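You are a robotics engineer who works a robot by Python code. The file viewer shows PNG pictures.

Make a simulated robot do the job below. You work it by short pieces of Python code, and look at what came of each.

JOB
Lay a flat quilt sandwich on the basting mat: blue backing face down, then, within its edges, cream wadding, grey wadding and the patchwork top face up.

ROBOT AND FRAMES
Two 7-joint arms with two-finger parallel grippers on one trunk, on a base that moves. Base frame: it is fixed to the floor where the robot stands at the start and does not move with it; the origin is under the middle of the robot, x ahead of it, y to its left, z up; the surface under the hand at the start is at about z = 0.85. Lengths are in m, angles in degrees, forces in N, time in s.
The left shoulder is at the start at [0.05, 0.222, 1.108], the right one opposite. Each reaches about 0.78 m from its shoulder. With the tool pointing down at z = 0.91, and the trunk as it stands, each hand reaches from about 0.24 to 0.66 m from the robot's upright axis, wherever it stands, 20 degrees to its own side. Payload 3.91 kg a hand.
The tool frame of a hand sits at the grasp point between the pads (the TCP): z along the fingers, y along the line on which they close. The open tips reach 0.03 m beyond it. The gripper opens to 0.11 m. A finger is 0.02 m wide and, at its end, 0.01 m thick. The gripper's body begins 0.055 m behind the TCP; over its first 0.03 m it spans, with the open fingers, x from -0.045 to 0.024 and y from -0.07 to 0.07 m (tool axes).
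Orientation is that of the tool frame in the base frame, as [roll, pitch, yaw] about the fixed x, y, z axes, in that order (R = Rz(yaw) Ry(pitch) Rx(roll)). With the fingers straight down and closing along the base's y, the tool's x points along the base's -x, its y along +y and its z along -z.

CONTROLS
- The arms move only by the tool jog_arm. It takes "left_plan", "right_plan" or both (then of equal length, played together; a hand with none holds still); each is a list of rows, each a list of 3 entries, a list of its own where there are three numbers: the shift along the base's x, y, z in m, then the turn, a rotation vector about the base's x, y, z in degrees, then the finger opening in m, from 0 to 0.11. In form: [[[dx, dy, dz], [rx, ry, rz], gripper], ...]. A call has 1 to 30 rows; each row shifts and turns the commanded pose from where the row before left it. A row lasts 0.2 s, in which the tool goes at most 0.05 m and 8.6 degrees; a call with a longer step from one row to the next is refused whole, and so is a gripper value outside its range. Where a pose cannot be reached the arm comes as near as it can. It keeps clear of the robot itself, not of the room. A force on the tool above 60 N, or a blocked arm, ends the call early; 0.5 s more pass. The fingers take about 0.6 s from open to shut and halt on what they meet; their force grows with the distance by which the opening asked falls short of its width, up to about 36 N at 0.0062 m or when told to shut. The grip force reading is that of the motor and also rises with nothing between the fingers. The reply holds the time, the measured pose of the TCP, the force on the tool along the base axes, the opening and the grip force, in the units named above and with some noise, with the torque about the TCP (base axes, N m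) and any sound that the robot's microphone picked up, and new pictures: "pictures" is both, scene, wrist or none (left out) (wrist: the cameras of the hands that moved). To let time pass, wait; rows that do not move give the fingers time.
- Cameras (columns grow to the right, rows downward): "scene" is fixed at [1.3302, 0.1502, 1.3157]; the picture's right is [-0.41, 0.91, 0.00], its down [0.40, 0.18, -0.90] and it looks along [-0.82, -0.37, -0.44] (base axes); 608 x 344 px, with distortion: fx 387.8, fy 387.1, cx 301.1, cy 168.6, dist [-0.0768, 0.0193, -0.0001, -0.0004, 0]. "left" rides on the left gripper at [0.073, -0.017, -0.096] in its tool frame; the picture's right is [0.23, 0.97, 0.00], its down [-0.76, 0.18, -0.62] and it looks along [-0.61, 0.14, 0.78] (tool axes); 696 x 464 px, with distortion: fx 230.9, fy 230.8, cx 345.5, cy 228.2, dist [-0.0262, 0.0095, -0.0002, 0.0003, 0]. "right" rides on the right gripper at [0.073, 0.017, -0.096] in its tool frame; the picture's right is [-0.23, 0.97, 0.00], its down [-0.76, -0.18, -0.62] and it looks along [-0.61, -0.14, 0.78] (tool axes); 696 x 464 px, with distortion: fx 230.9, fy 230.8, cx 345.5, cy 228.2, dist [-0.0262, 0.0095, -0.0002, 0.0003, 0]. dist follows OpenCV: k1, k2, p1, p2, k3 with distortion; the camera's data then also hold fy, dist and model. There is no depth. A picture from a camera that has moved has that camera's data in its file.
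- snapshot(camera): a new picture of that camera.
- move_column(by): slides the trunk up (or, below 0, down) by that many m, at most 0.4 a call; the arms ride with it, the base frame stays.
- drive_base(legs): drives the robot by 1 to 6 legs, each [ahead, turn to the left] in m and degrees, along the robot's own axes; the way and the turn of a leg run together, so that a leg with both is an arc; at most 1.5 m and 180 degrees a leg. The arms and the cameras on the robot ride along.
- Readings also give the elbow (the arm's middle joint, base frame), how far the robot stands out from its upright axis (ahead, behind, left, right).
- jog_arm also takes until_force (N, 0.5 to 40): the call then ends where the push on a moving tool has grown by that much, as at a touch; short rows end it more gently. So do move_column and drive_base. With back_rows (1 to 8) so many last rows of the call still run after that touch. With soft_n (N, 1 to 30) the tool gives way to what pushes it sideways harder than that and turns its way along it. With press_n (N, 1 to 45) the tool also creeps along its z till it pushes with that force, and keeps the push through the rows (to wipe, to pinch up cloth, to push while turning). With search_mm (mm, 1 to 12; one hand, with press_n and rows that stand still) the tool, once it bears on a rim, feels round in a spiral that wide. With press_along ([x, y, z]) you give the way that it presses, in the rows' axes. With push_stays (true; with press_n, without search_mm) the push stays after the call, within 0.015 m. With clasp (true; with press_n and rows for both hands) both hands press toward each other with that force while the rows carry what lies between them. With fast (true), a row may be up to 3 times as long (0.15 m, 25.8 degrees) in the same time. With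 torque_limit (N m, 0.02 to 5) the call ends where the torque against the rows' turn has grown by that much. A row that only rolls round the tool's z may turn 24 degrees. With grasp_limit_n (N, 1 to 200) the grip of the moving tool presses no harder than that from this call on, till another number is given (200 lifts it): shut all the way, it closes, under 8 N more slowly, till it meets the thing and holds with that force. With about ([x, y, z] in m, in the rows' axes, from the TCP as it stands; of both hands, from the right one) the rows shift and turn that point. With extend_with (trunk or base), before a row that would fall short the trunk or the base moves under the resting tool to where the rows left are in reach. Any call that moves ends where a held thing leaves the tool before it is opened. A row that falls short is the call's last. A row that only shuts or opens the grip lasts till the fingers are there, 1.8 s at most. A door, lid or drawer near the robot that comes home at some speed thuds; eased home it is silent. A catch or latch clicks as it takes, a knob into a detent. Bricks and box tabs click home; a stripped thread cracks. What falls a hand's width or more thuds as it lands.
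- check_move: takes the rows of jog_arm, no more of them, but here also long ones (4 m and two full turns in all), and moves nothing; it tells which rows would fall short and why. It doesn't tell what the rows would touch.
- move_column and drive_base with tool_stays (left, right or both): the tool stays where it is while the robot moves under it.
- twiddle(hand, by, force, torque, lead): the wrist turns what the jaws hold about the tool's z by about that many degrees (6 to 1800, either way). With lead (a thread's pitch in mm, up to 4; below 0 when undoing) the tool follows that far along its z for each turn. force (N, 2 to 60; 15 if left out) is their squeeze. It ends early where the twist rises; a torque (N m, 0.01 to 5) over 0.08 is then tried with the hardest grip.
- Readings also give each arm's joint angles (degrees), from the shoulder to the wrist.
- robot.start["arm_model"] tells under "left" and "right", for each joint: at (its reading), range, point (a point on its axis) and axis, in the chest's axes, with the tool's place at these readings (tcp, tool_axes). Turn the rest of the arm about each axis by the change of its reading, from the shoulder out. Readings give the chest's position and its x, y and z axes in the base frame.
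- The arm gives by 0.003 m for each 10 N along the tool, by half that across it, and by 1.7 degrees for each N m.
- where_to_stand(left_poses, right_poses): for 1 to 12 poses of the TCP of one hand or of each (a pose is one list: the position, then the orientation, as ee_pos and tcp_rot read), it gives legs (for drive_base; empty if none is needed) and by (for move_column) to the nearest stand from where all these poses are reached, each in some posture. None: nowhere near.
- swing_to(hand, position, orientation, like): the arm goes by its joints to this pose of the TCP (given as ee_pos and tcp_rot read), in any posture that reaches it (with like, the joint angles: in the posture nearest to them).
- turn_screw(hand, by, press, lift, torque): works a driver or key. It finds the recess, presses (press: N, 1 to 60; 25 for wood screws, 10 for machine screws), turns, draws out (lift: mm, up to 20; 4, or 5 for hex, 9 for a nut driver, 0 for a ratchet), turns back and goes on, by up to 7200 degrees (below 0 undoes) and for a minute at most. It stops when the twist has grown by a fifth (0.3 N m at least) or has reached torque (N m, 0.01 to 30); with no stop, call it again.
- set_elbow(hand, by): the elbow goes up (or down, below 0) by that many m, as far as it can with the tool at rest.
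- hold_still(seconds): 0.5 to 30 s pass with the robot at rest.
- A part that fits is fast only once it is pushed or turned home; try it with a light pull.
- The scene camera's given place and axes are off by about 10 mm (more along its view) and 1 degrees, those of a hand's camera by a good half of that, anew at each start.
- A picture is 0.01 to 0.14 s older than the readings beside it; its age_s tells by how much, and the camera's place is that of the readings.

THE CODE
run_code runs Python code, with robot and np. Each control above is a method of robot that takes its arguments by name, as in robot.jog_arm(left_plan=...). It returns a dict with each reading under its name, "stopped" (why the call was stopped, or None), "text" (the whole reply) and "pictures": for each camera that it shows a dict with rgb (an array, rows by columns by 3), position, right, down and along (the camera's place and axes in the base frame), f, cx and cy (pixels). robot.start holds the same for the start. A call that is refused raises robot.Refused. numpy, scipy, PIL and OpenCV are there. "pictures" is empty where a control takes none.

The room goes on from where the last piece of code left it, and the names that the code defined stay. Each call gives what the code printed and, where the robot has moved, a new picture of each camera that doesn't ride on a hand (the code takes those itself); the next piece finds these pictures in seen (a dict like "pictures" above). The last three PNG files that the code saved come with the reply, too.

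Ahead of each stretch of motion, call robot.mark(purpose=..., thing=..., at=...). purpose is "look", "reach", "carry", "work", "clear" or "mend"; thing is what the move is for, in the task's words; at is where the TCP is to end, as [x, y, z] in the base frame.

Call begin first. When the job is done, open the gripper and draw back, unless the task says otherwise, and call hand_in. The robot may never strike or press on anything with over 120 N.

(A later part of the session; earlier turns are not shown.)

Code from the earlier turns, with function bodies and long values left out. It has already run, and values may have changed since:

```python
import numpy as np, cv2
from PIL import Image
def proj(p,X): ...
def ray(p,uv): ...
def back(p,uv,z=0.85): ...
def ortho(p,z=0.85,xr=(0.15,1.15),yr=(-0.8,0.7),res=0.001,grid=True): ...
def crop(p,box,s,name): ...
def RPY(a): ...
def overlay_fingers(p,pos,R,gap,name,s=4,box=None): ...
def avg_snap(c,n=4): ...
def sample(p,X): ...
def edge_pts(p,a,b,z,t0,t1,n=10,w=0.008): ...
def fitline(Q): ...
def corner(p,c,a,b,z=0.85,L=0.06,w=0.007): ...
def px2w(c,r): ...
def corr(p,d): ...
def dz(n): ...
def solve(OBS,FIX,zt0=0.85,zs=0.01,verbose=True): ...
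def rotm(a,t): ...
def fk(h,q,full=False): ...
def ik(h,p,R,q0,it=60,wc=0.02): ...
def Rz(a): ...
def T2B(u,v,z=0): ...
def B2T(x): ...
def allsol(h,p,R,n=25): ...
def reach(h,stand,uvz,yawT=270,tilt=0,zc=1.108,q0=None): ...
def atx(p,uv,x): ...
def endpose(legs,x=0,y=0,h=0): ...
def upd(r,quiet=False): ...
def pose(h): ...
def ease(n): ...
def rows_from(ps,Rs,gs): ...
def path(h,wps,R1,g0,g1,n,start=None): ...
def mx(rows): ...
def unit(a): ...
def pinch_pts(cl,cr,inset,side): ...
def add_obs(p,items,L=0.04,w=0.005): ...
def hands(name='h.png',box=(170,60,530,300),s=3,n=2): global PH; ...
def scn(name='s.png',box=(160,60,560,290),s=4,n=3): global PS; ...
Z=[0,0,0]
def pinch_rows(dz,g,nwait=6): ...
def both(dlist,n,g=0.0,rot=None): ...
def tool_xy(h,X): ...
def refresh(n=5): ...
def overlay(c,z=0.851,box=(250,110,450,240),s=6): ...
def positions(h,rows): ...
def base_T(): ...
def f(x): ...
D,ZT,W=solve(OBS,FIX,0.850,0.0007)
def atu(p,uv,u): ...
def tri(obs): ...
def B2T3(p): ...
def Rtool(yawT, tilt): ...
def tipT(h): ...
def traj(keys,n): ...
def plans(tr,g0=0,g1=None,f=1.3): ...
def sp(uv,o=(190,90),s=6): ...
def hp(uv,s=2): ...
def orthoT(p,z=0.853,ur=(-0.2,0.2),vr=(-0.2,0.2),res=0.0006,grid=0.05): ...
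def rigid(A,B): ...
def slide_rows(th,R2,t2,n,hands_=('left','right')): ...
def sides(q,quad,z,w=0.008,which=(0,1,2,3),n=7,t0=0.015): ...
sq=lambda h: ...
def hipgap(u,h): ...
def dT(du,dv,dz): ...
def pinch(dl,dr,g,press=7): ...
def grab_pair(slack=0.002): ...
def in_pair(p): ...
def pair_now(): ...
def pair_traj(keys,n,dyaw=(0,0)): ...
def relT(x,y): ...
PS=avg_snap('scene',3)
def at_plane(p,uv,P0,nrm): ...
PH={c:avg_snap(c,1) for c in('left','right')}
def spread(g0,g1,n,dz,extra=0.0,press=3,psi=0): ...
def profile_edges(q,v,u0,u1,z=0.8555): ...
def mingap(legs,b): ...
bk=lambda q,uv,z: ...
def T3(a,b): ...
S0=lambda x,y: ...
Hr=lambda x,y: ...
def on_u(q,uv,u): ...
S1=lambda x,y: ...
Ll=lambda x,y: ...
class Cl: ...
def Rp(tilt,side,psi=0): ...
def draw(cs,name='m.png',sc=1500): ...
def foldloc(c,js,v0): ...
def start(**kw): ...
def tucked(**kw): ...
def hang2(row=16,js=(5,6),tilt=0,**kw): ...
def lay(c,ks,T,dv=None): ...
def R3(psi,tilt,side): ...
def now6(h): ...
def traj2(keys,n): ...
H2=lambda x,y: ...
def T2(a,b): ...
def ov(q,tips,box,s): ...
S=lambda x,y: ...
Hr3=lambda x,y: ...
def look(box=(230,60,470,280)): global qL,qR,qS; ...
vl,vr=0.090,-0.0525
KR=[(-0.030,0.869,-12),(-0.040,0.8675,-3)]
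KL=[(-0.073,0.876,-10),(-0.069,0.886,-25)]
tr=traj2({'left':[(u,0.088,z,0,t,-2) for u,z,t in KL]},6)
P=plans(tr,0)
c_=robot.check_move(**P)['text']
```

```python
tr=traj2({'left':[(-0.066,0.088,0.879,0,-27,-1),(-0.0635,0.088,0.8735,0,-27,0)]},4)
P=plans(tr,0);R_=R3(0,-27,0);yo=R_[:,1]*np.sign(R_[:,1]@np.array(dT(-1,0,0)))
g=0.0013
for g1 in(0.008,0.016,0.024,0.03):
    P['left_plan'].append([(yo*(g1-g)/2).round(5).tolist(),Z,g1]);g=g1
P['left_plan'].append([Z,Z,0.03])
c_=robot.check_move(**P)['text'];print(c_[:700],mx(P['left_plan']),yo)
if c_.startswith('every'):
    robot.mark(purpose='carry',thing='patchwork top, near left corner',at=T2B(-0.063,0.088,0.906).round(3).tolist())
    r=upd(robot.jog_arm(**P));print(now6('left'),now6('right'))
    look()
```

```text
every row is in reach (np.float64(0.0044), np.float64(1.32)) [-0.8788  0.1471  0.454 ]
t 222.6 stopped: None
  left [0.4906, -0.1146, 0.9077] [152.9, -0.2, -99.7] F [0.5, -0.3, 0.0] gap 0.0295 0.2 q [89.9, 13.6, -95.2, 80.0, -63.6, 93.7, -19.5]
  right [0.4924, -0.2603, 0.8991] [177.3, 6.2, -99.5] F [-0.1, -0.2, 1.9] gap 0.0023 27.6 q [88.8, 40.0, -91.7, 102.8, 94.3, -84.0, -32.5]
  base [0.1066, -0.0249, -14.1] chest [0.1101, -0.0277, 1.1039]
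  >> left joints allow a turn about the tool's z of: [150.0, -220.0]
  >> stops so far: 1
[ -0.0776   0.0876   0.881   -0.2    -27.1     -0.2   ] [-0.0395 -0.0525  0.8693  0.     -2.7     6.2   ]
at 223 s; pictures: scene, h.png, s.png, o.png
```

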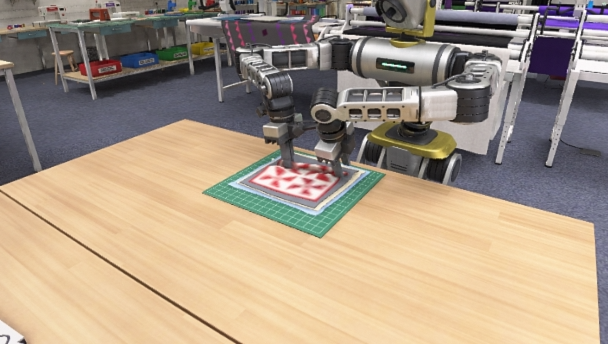

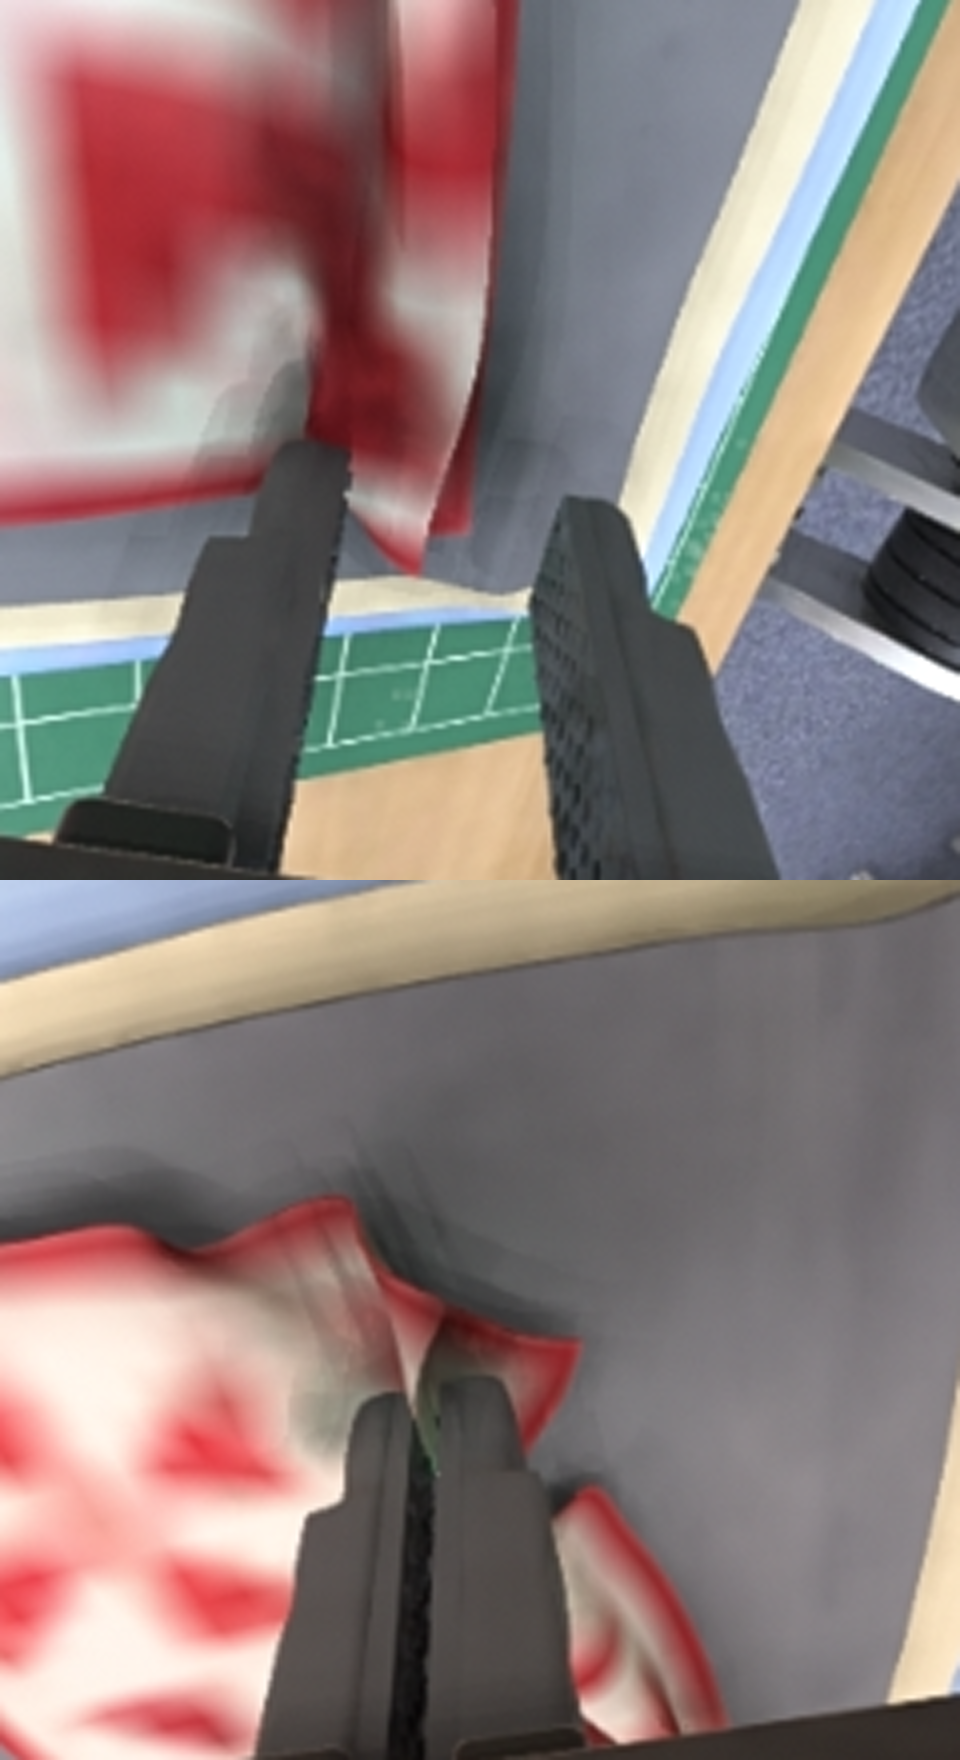

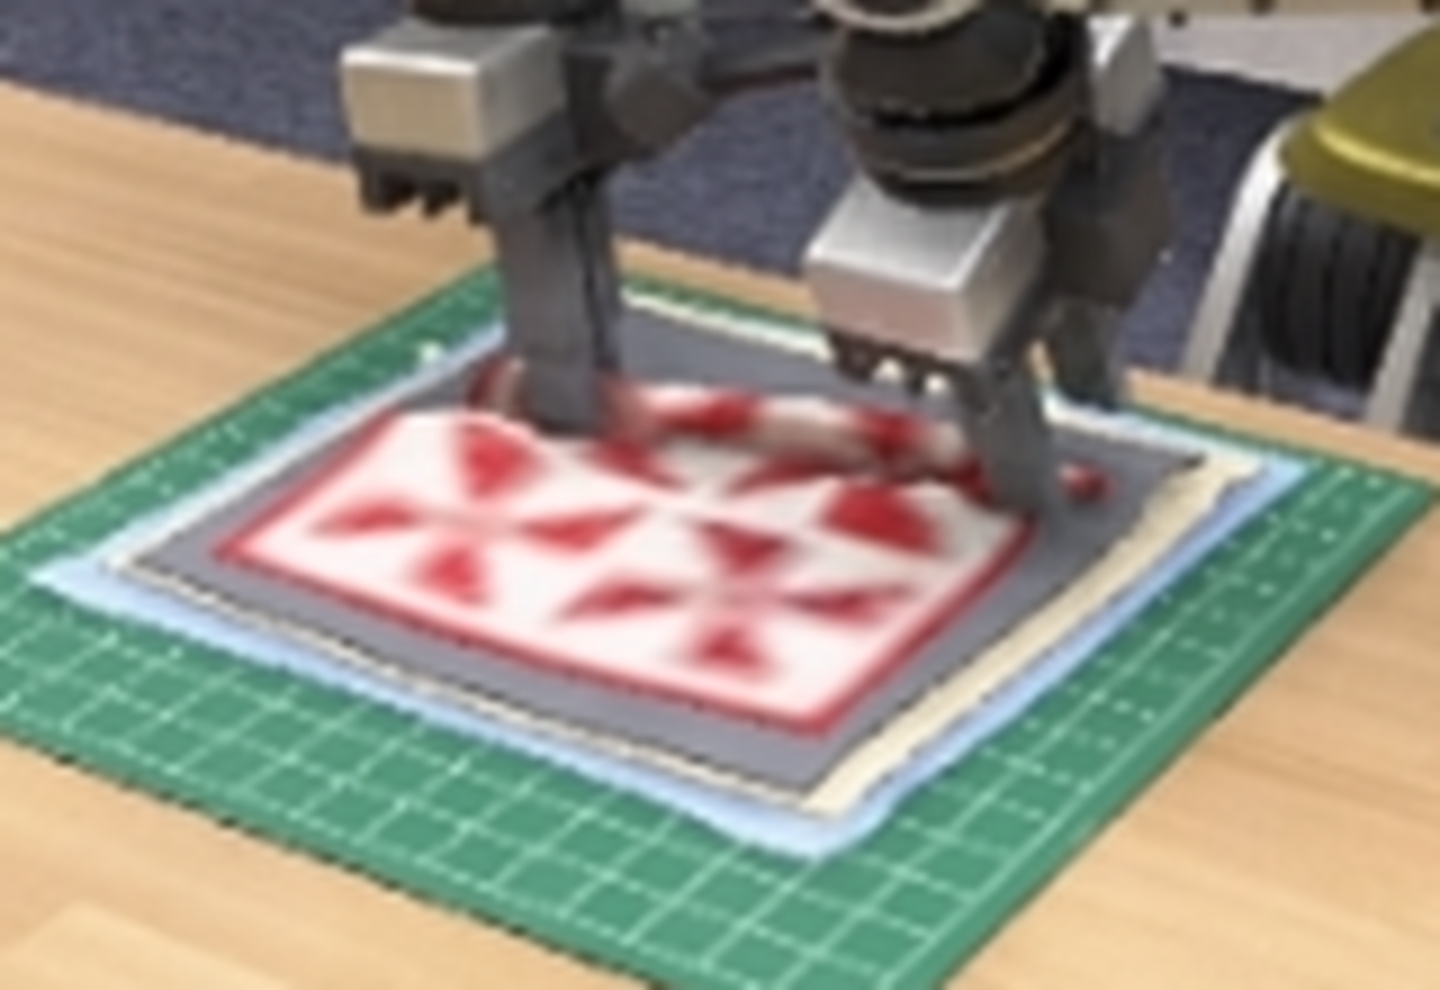

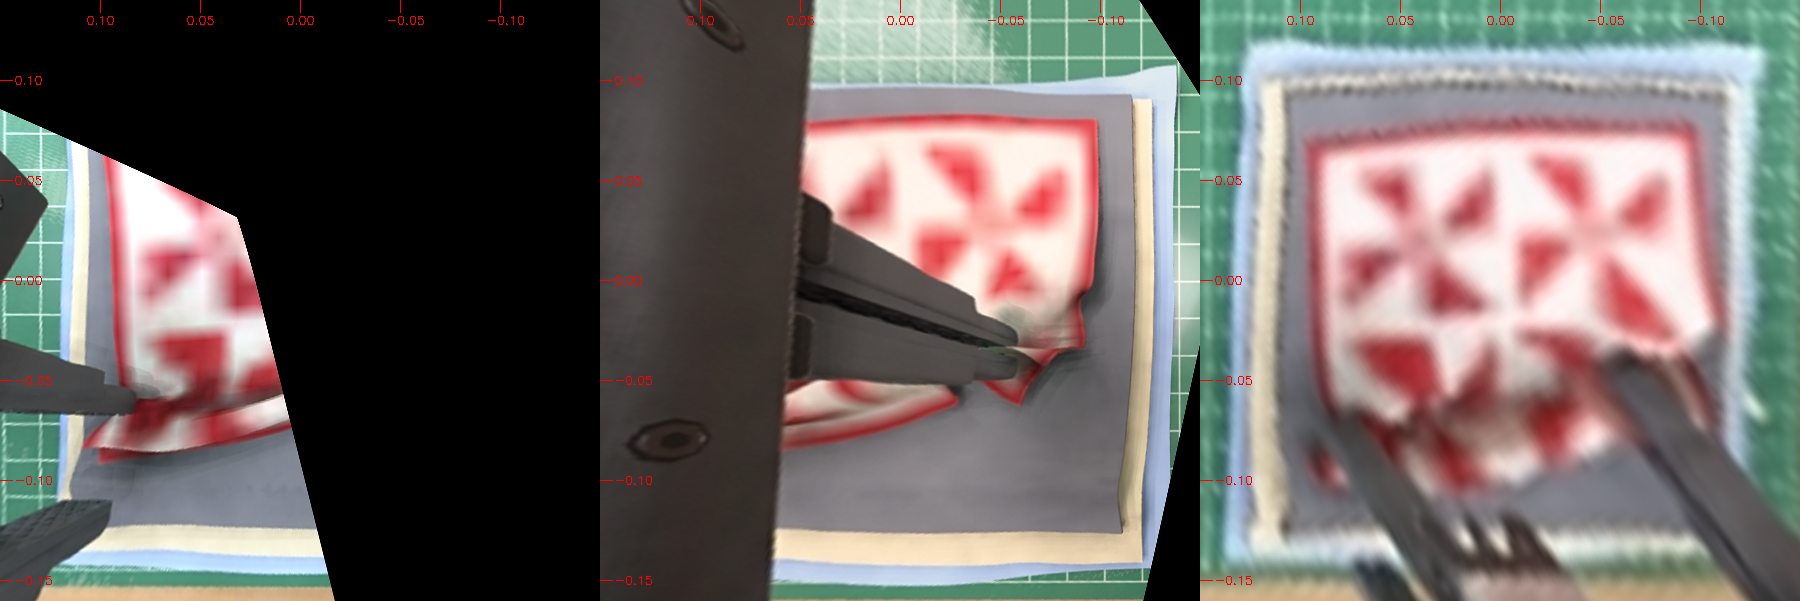

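```python
hands(n=4);scn(box=(315,155,365,190),s=26,n=8)
qS=corr(PS,D['scene']);qR=corr(PH['right'],D['right']);qL=corr(PH['left'],D['left'])
crop(PH['left'],(270,60,400,240),8,'l.png')
crop(PH['right'],(290,120,450,320),7,'h.png')
```

```text
at 223 s; pictures: s.png, l.png, h.png
```

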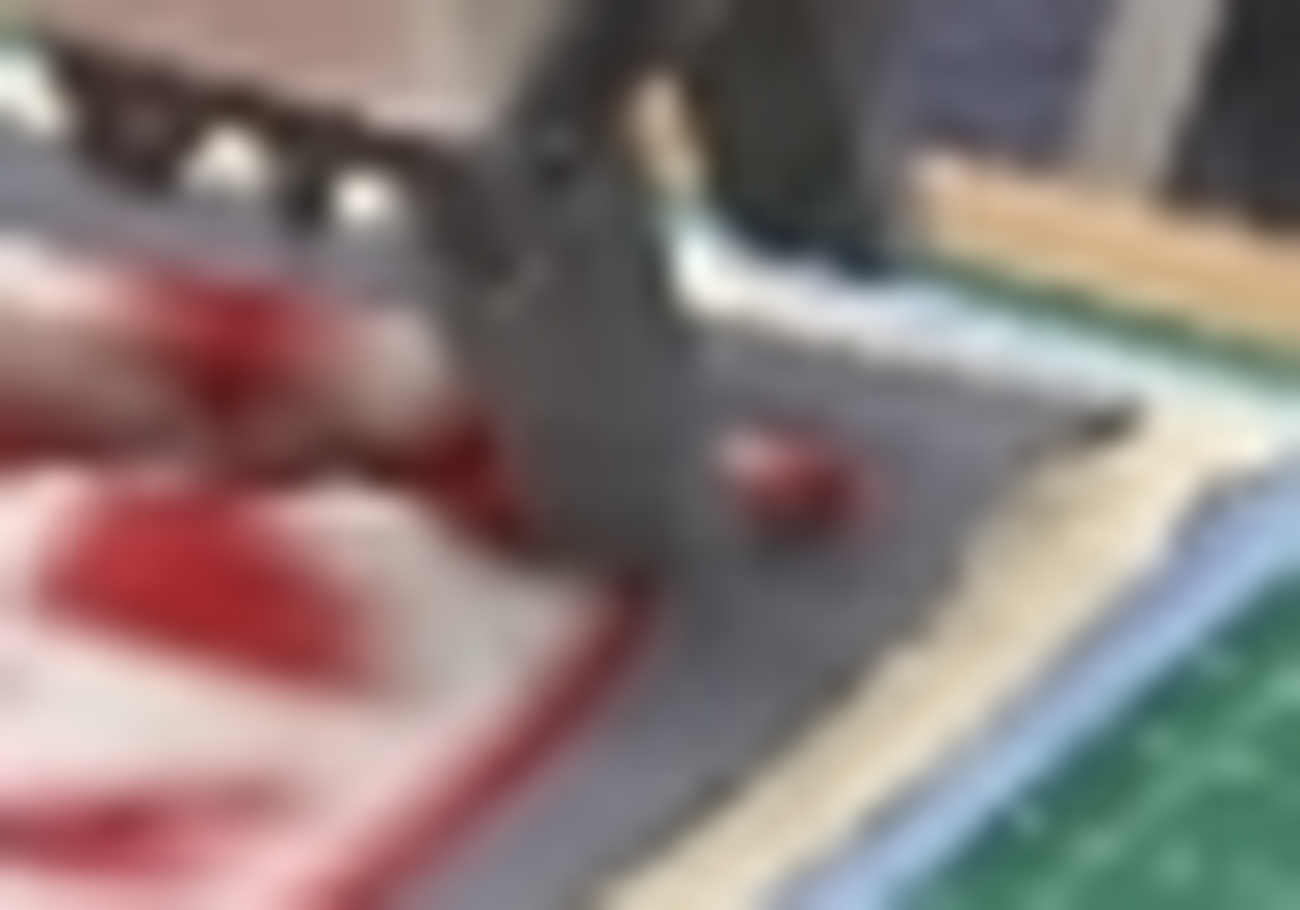

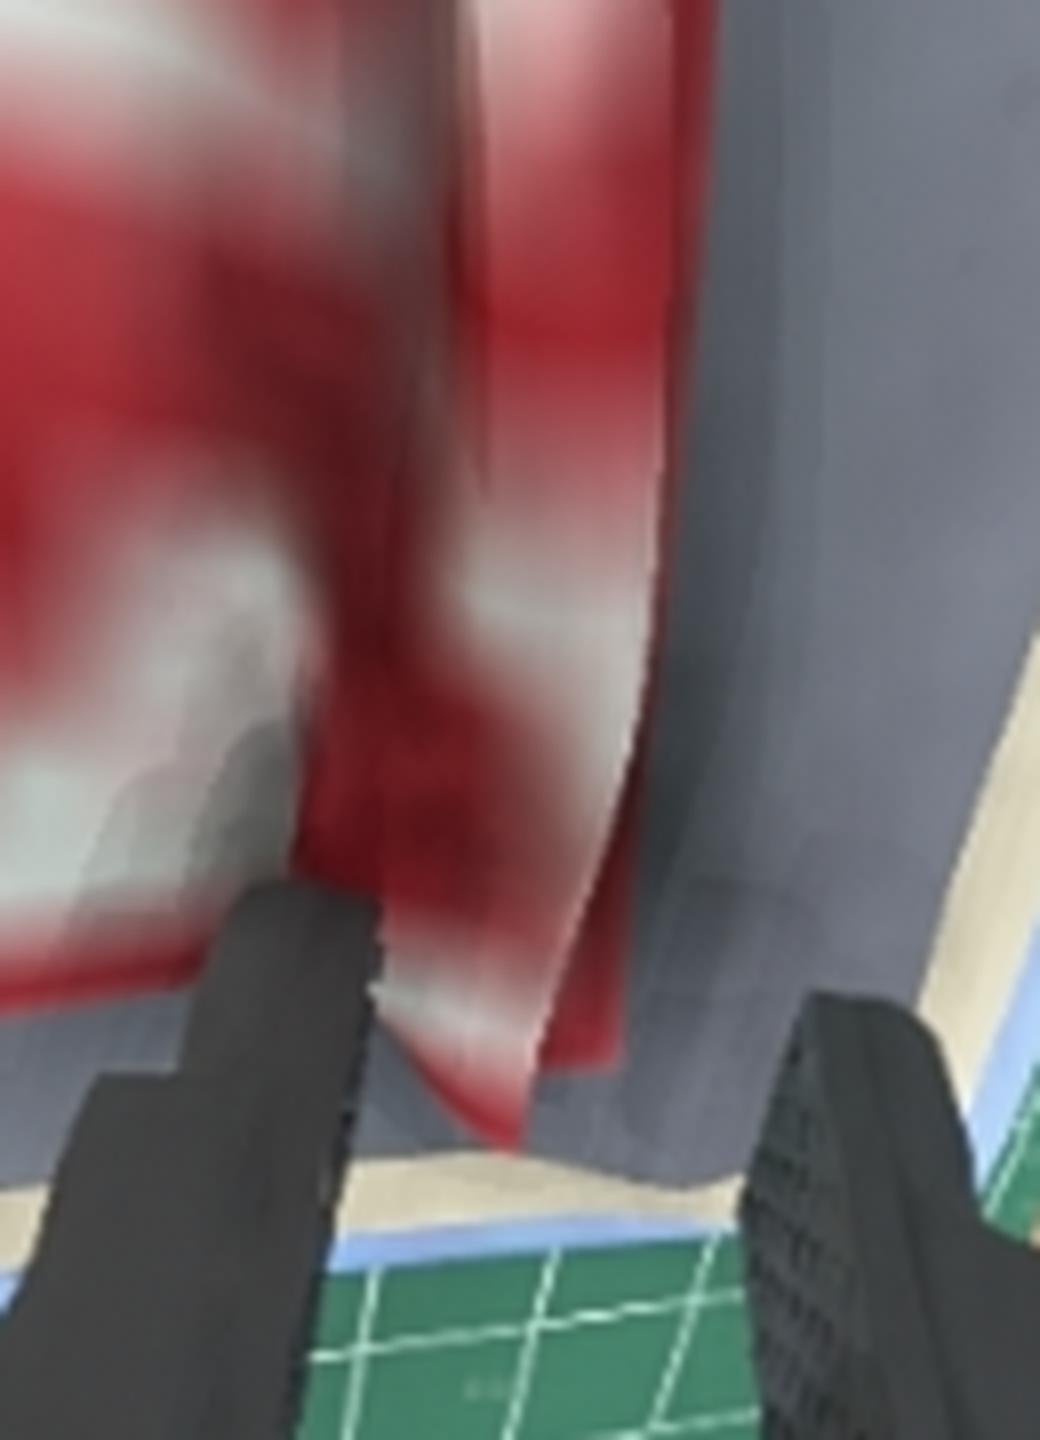

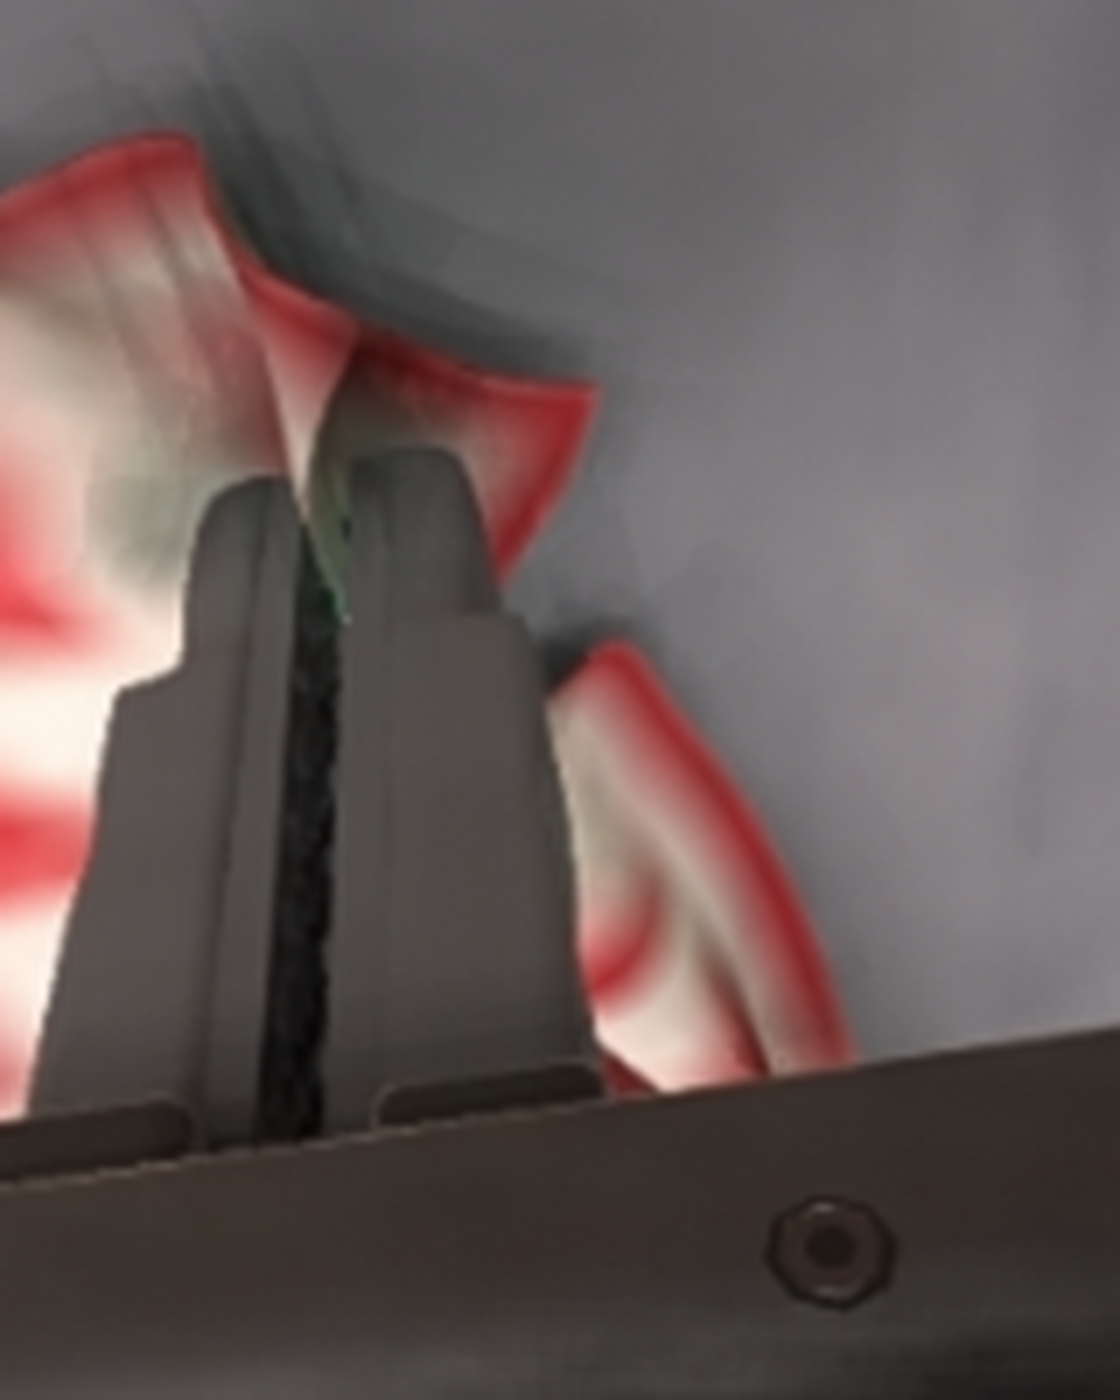

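```python
def TL(a,b):
    X=tri([(qS,a),(qL,b)]); return B2T3(X).round(4), np.linalg.norm(proj(qS,X[None])[0]-a).round(2), np.linalg.norm(proj(qL,X[None])[0]-b).round(2)
S2=lambda x,y:sp((x,y),(315,155),26); L2=lambda x,y:sp((x,y),(270,60),8); R2_=lambda x,y:sp((x,y),(290,120),7)
print('crest',TL(S2(830,445),L2(515,1148)),TL(S2(860,480),L2(515,1148)))
print('corner',TL(S2(890,500),L2(625,1065)),bk(qL,L2(625,1065),0.863))
print('edge',[bk(qL,L2(*p),0.863) for p in((645,820),(690,400),(718,0))])
print('left edge',[bk(qL,L2(*p),0.863) for p in((0,1015),(200,985))])
print('R corner',bk(qR,R2_(600,382),0.863),'near',bk(qR,R2_(505,585),0.863),'strip',[bk(qR,R2_(*p),0.863) for p in((630,645),(750,800),(858,1055))])
print(qL['position'],B2T3(qL['position']))
```

```text
crest (array([-0.0755,  0.0989,  0.8756]), np.float64(0.52), np.float64(2.13)) (array([-0.0776,  0.1015,  0.8718]), np.float64(0.42), np.float64(1.67))
corner (array([-0.0909,  0.0991,  0.8639]), np.float64(0.13), np.float64(0.5)) [-0.0911  0.0993  0.863 ]
edge [array([-0.0872,  0.0765,  0.863 ]), array([-0.0827,  0.0462,  0.863 ]), array([-0.0784,  0.0243,  0.863 ])]
left edge [array([-0.0379,  0.091 ,  0.863 ]), array([-0.0523,  0.0894,  0.863 ])]
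R corner [-0.0629 -0.0618  0.863 ] near [-0.0507 -0.0412  0.863 ] strip [array([-0.062 , -0.0298,  0.863 ]), array([-0.0729, -0.0024,  0.863 ]), array([-0.0847,  0.0543,  0.863 ])]
[ 0.5329 -0.1898  0.9791] [-0.0098  0.0204  0.9791]
at 223 s; pictures: none, as the robot has not moved
```

```python
tr=traj2({'left':[(-0.066,0.087,0.885,1,-14,-1),(-0.057,0.086,0.878,2,-3,-2)]},6)
P=plans(tr,0.03,0.044);c_=robot.check_move(**P)['text'];print(c_[:700],mx(P['left_plan']))
if c_.startswith('every'):
    robot.mark(purpose='reach',thing='patchwork top, near left corner',at=T2B(-0.055,0.086,0.895).round(3).tolist())
    r=upd(robot.jog_arm(**P));print(now6('left'),now6('right'))
    look()
    Image.fromarray(overlay('left',0.864,box=(250,90,450,240),s=6)).save('h.png')
```

```text
every row is in reach (np.float64(0.0035), np.float64(5.01))
t 224.3 stopped: None
  left [0.4983, -0.1154, 0.9074] [176.8, -2.3, -97.6] F [0.7, -0.2, -0.3] gap 0.0466 0.1 q [96.0, 18.1, -98.4, 98.5, -82.0, 80.8, -4.3]
  right [0.4924, -0.2603, 0.899] [177.3, 6.2, -99.5] F [-0.2, 0.0, 0.6] gap 0.0023 27.0 q [88.8, 40.0, -91.7, 102.8, 94.3, -84.0, -32.5]
  base [0.1066, -0.0249, -14.1] chest [0.1101, -0.0277, 1.1039]
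  >> left joints allow a turn about the tool's z of: [160.0, -180.0]
  >> stops so far: 1
[-0.0578  0.0869  0.8775  1.9    -3.2    -2.3   ] [-0.0395 -0.0525  0.8692  0.     -2.7     6.2   ]
at 224 s; pictures: scene, s.png, o.png, h.png
```

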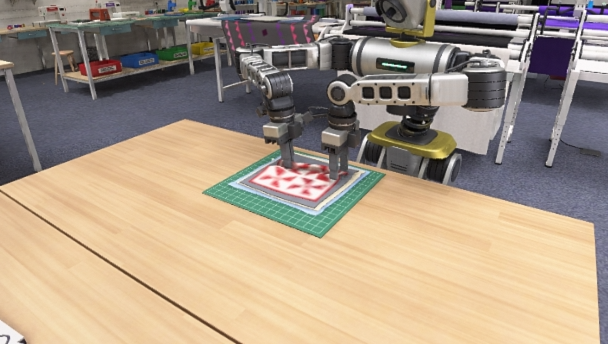

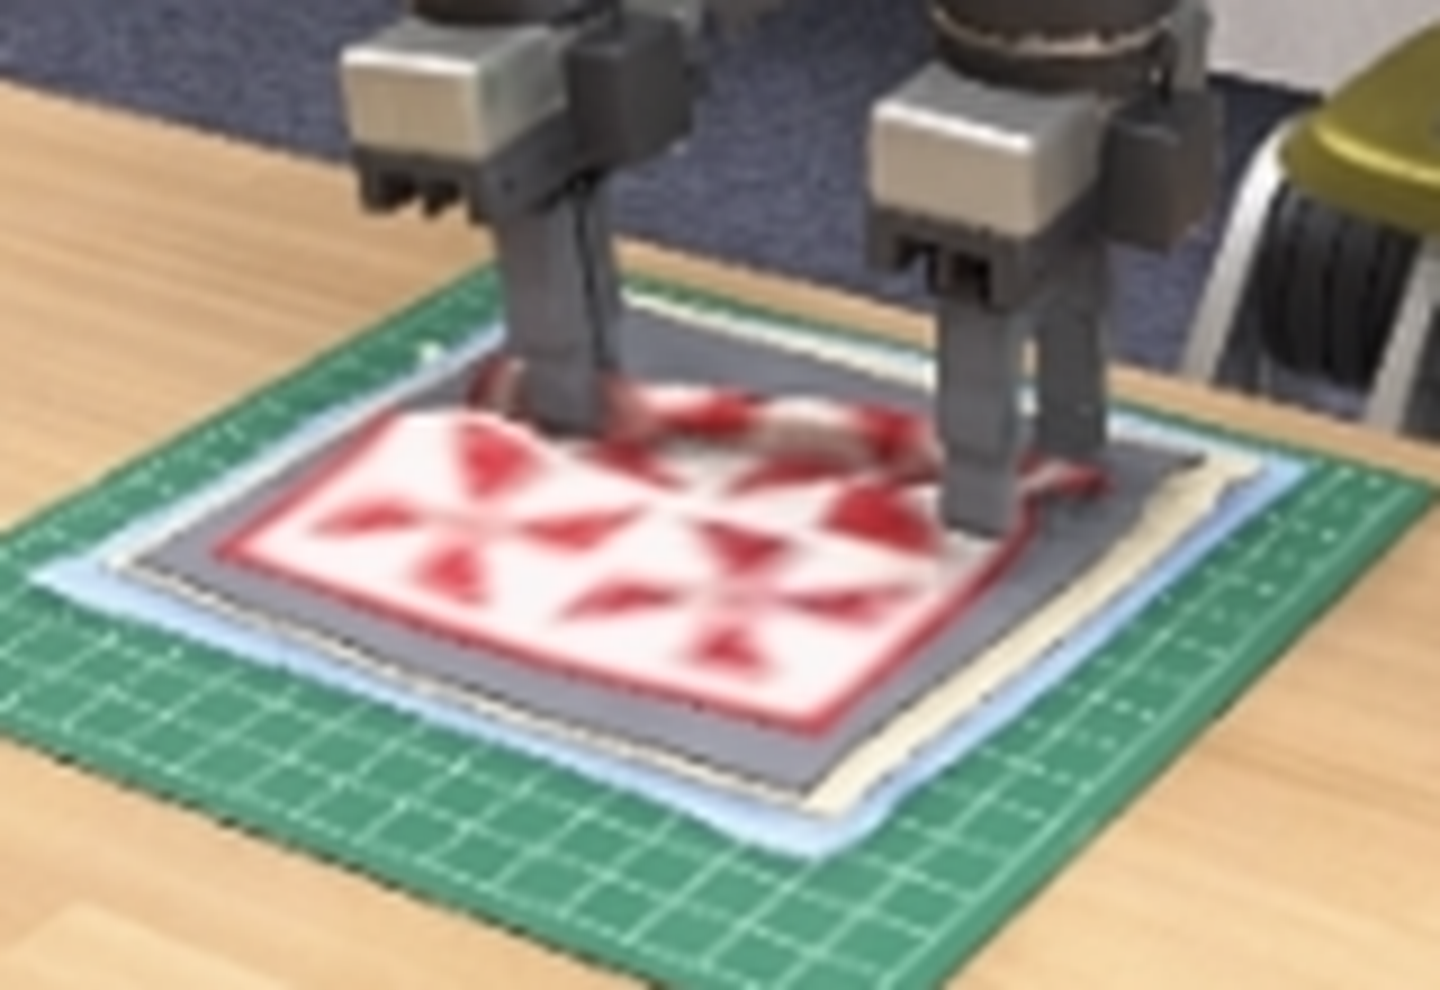

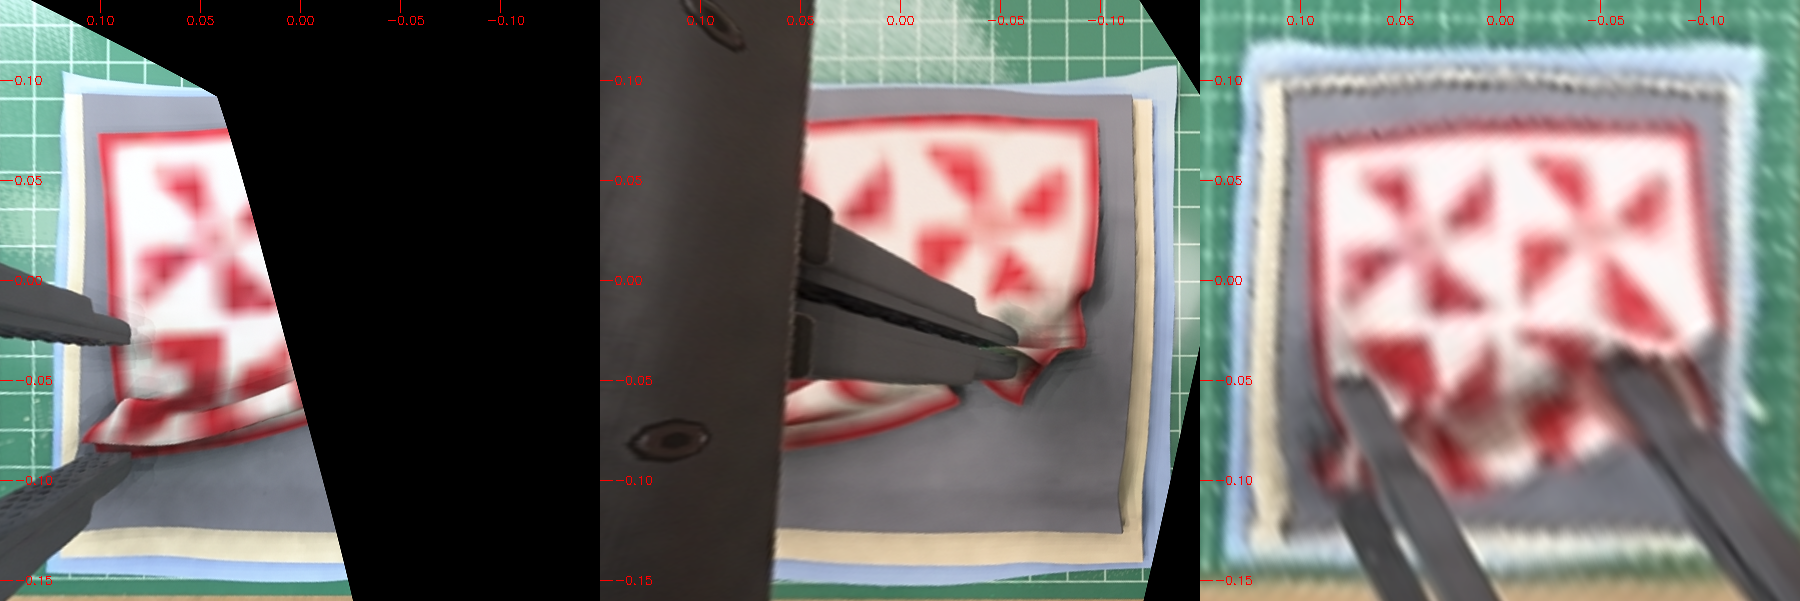

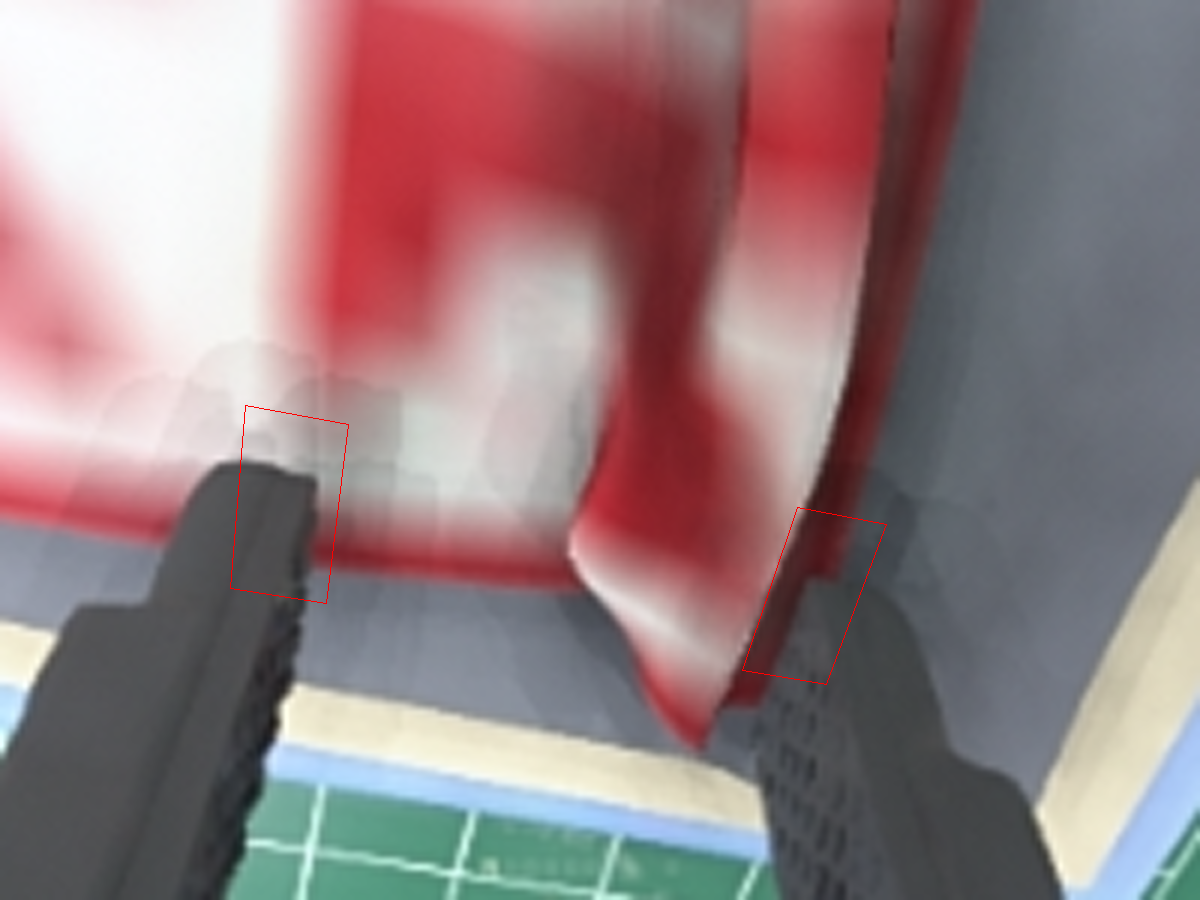

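```python
robot.mark(purpose='work',thing='patchwork top, smooth near left corner',at=T2B(-0.069,0.085,0.894).round(3).tolist())
rows=[[dT(0.002,-0.001,-0.005),Z,0.0466],[dT(0.0025,-0.0005,-0.005),Z,0.0466]]+[[Z,Z,0.0466]]*4
r=upd(robot.jog_arm(left_plan=rows,press_n=4));print(now6('left'),now6('right'))
print({k:v for k,v in r.items() if 'torque' in k})
look()
```

```text
t 225.7 stopped: None
  left [0.5022, -0.118, 0.8927] [177.0, -2.1, -97.7] F [-1.0, 1.5, 3.8] gap 0.0466 0.0 q [94.4, 17.5, -99.4, 97.1, -83.5, 79.6, -5.0]
  right [0.4929, -0.2612, 0.8986] [177.3, 6.2, -99.5] F [1.1, -0.2, 0.5] gap 0.0023 27.3 q [88.8, 40.0, -91.7, 102.8, 94.3, -84.0, -32.5]
  base [0.1066, -0.0249, -14.1] chest [0.1098, -0.0276, 1.104]
  >> left joints allow a turn about the tool's z of: [160.0, -180.0]
  >> stops so far: 1
[-0.0535  0.0851  0.8628  1.8    -3.     -2.1   ] [-0.0389 -0.0533  0.8688  0.     -2.7     6.2   ]
{}
at 226 s; pictures: scene, h.png, s.png, o.png
```

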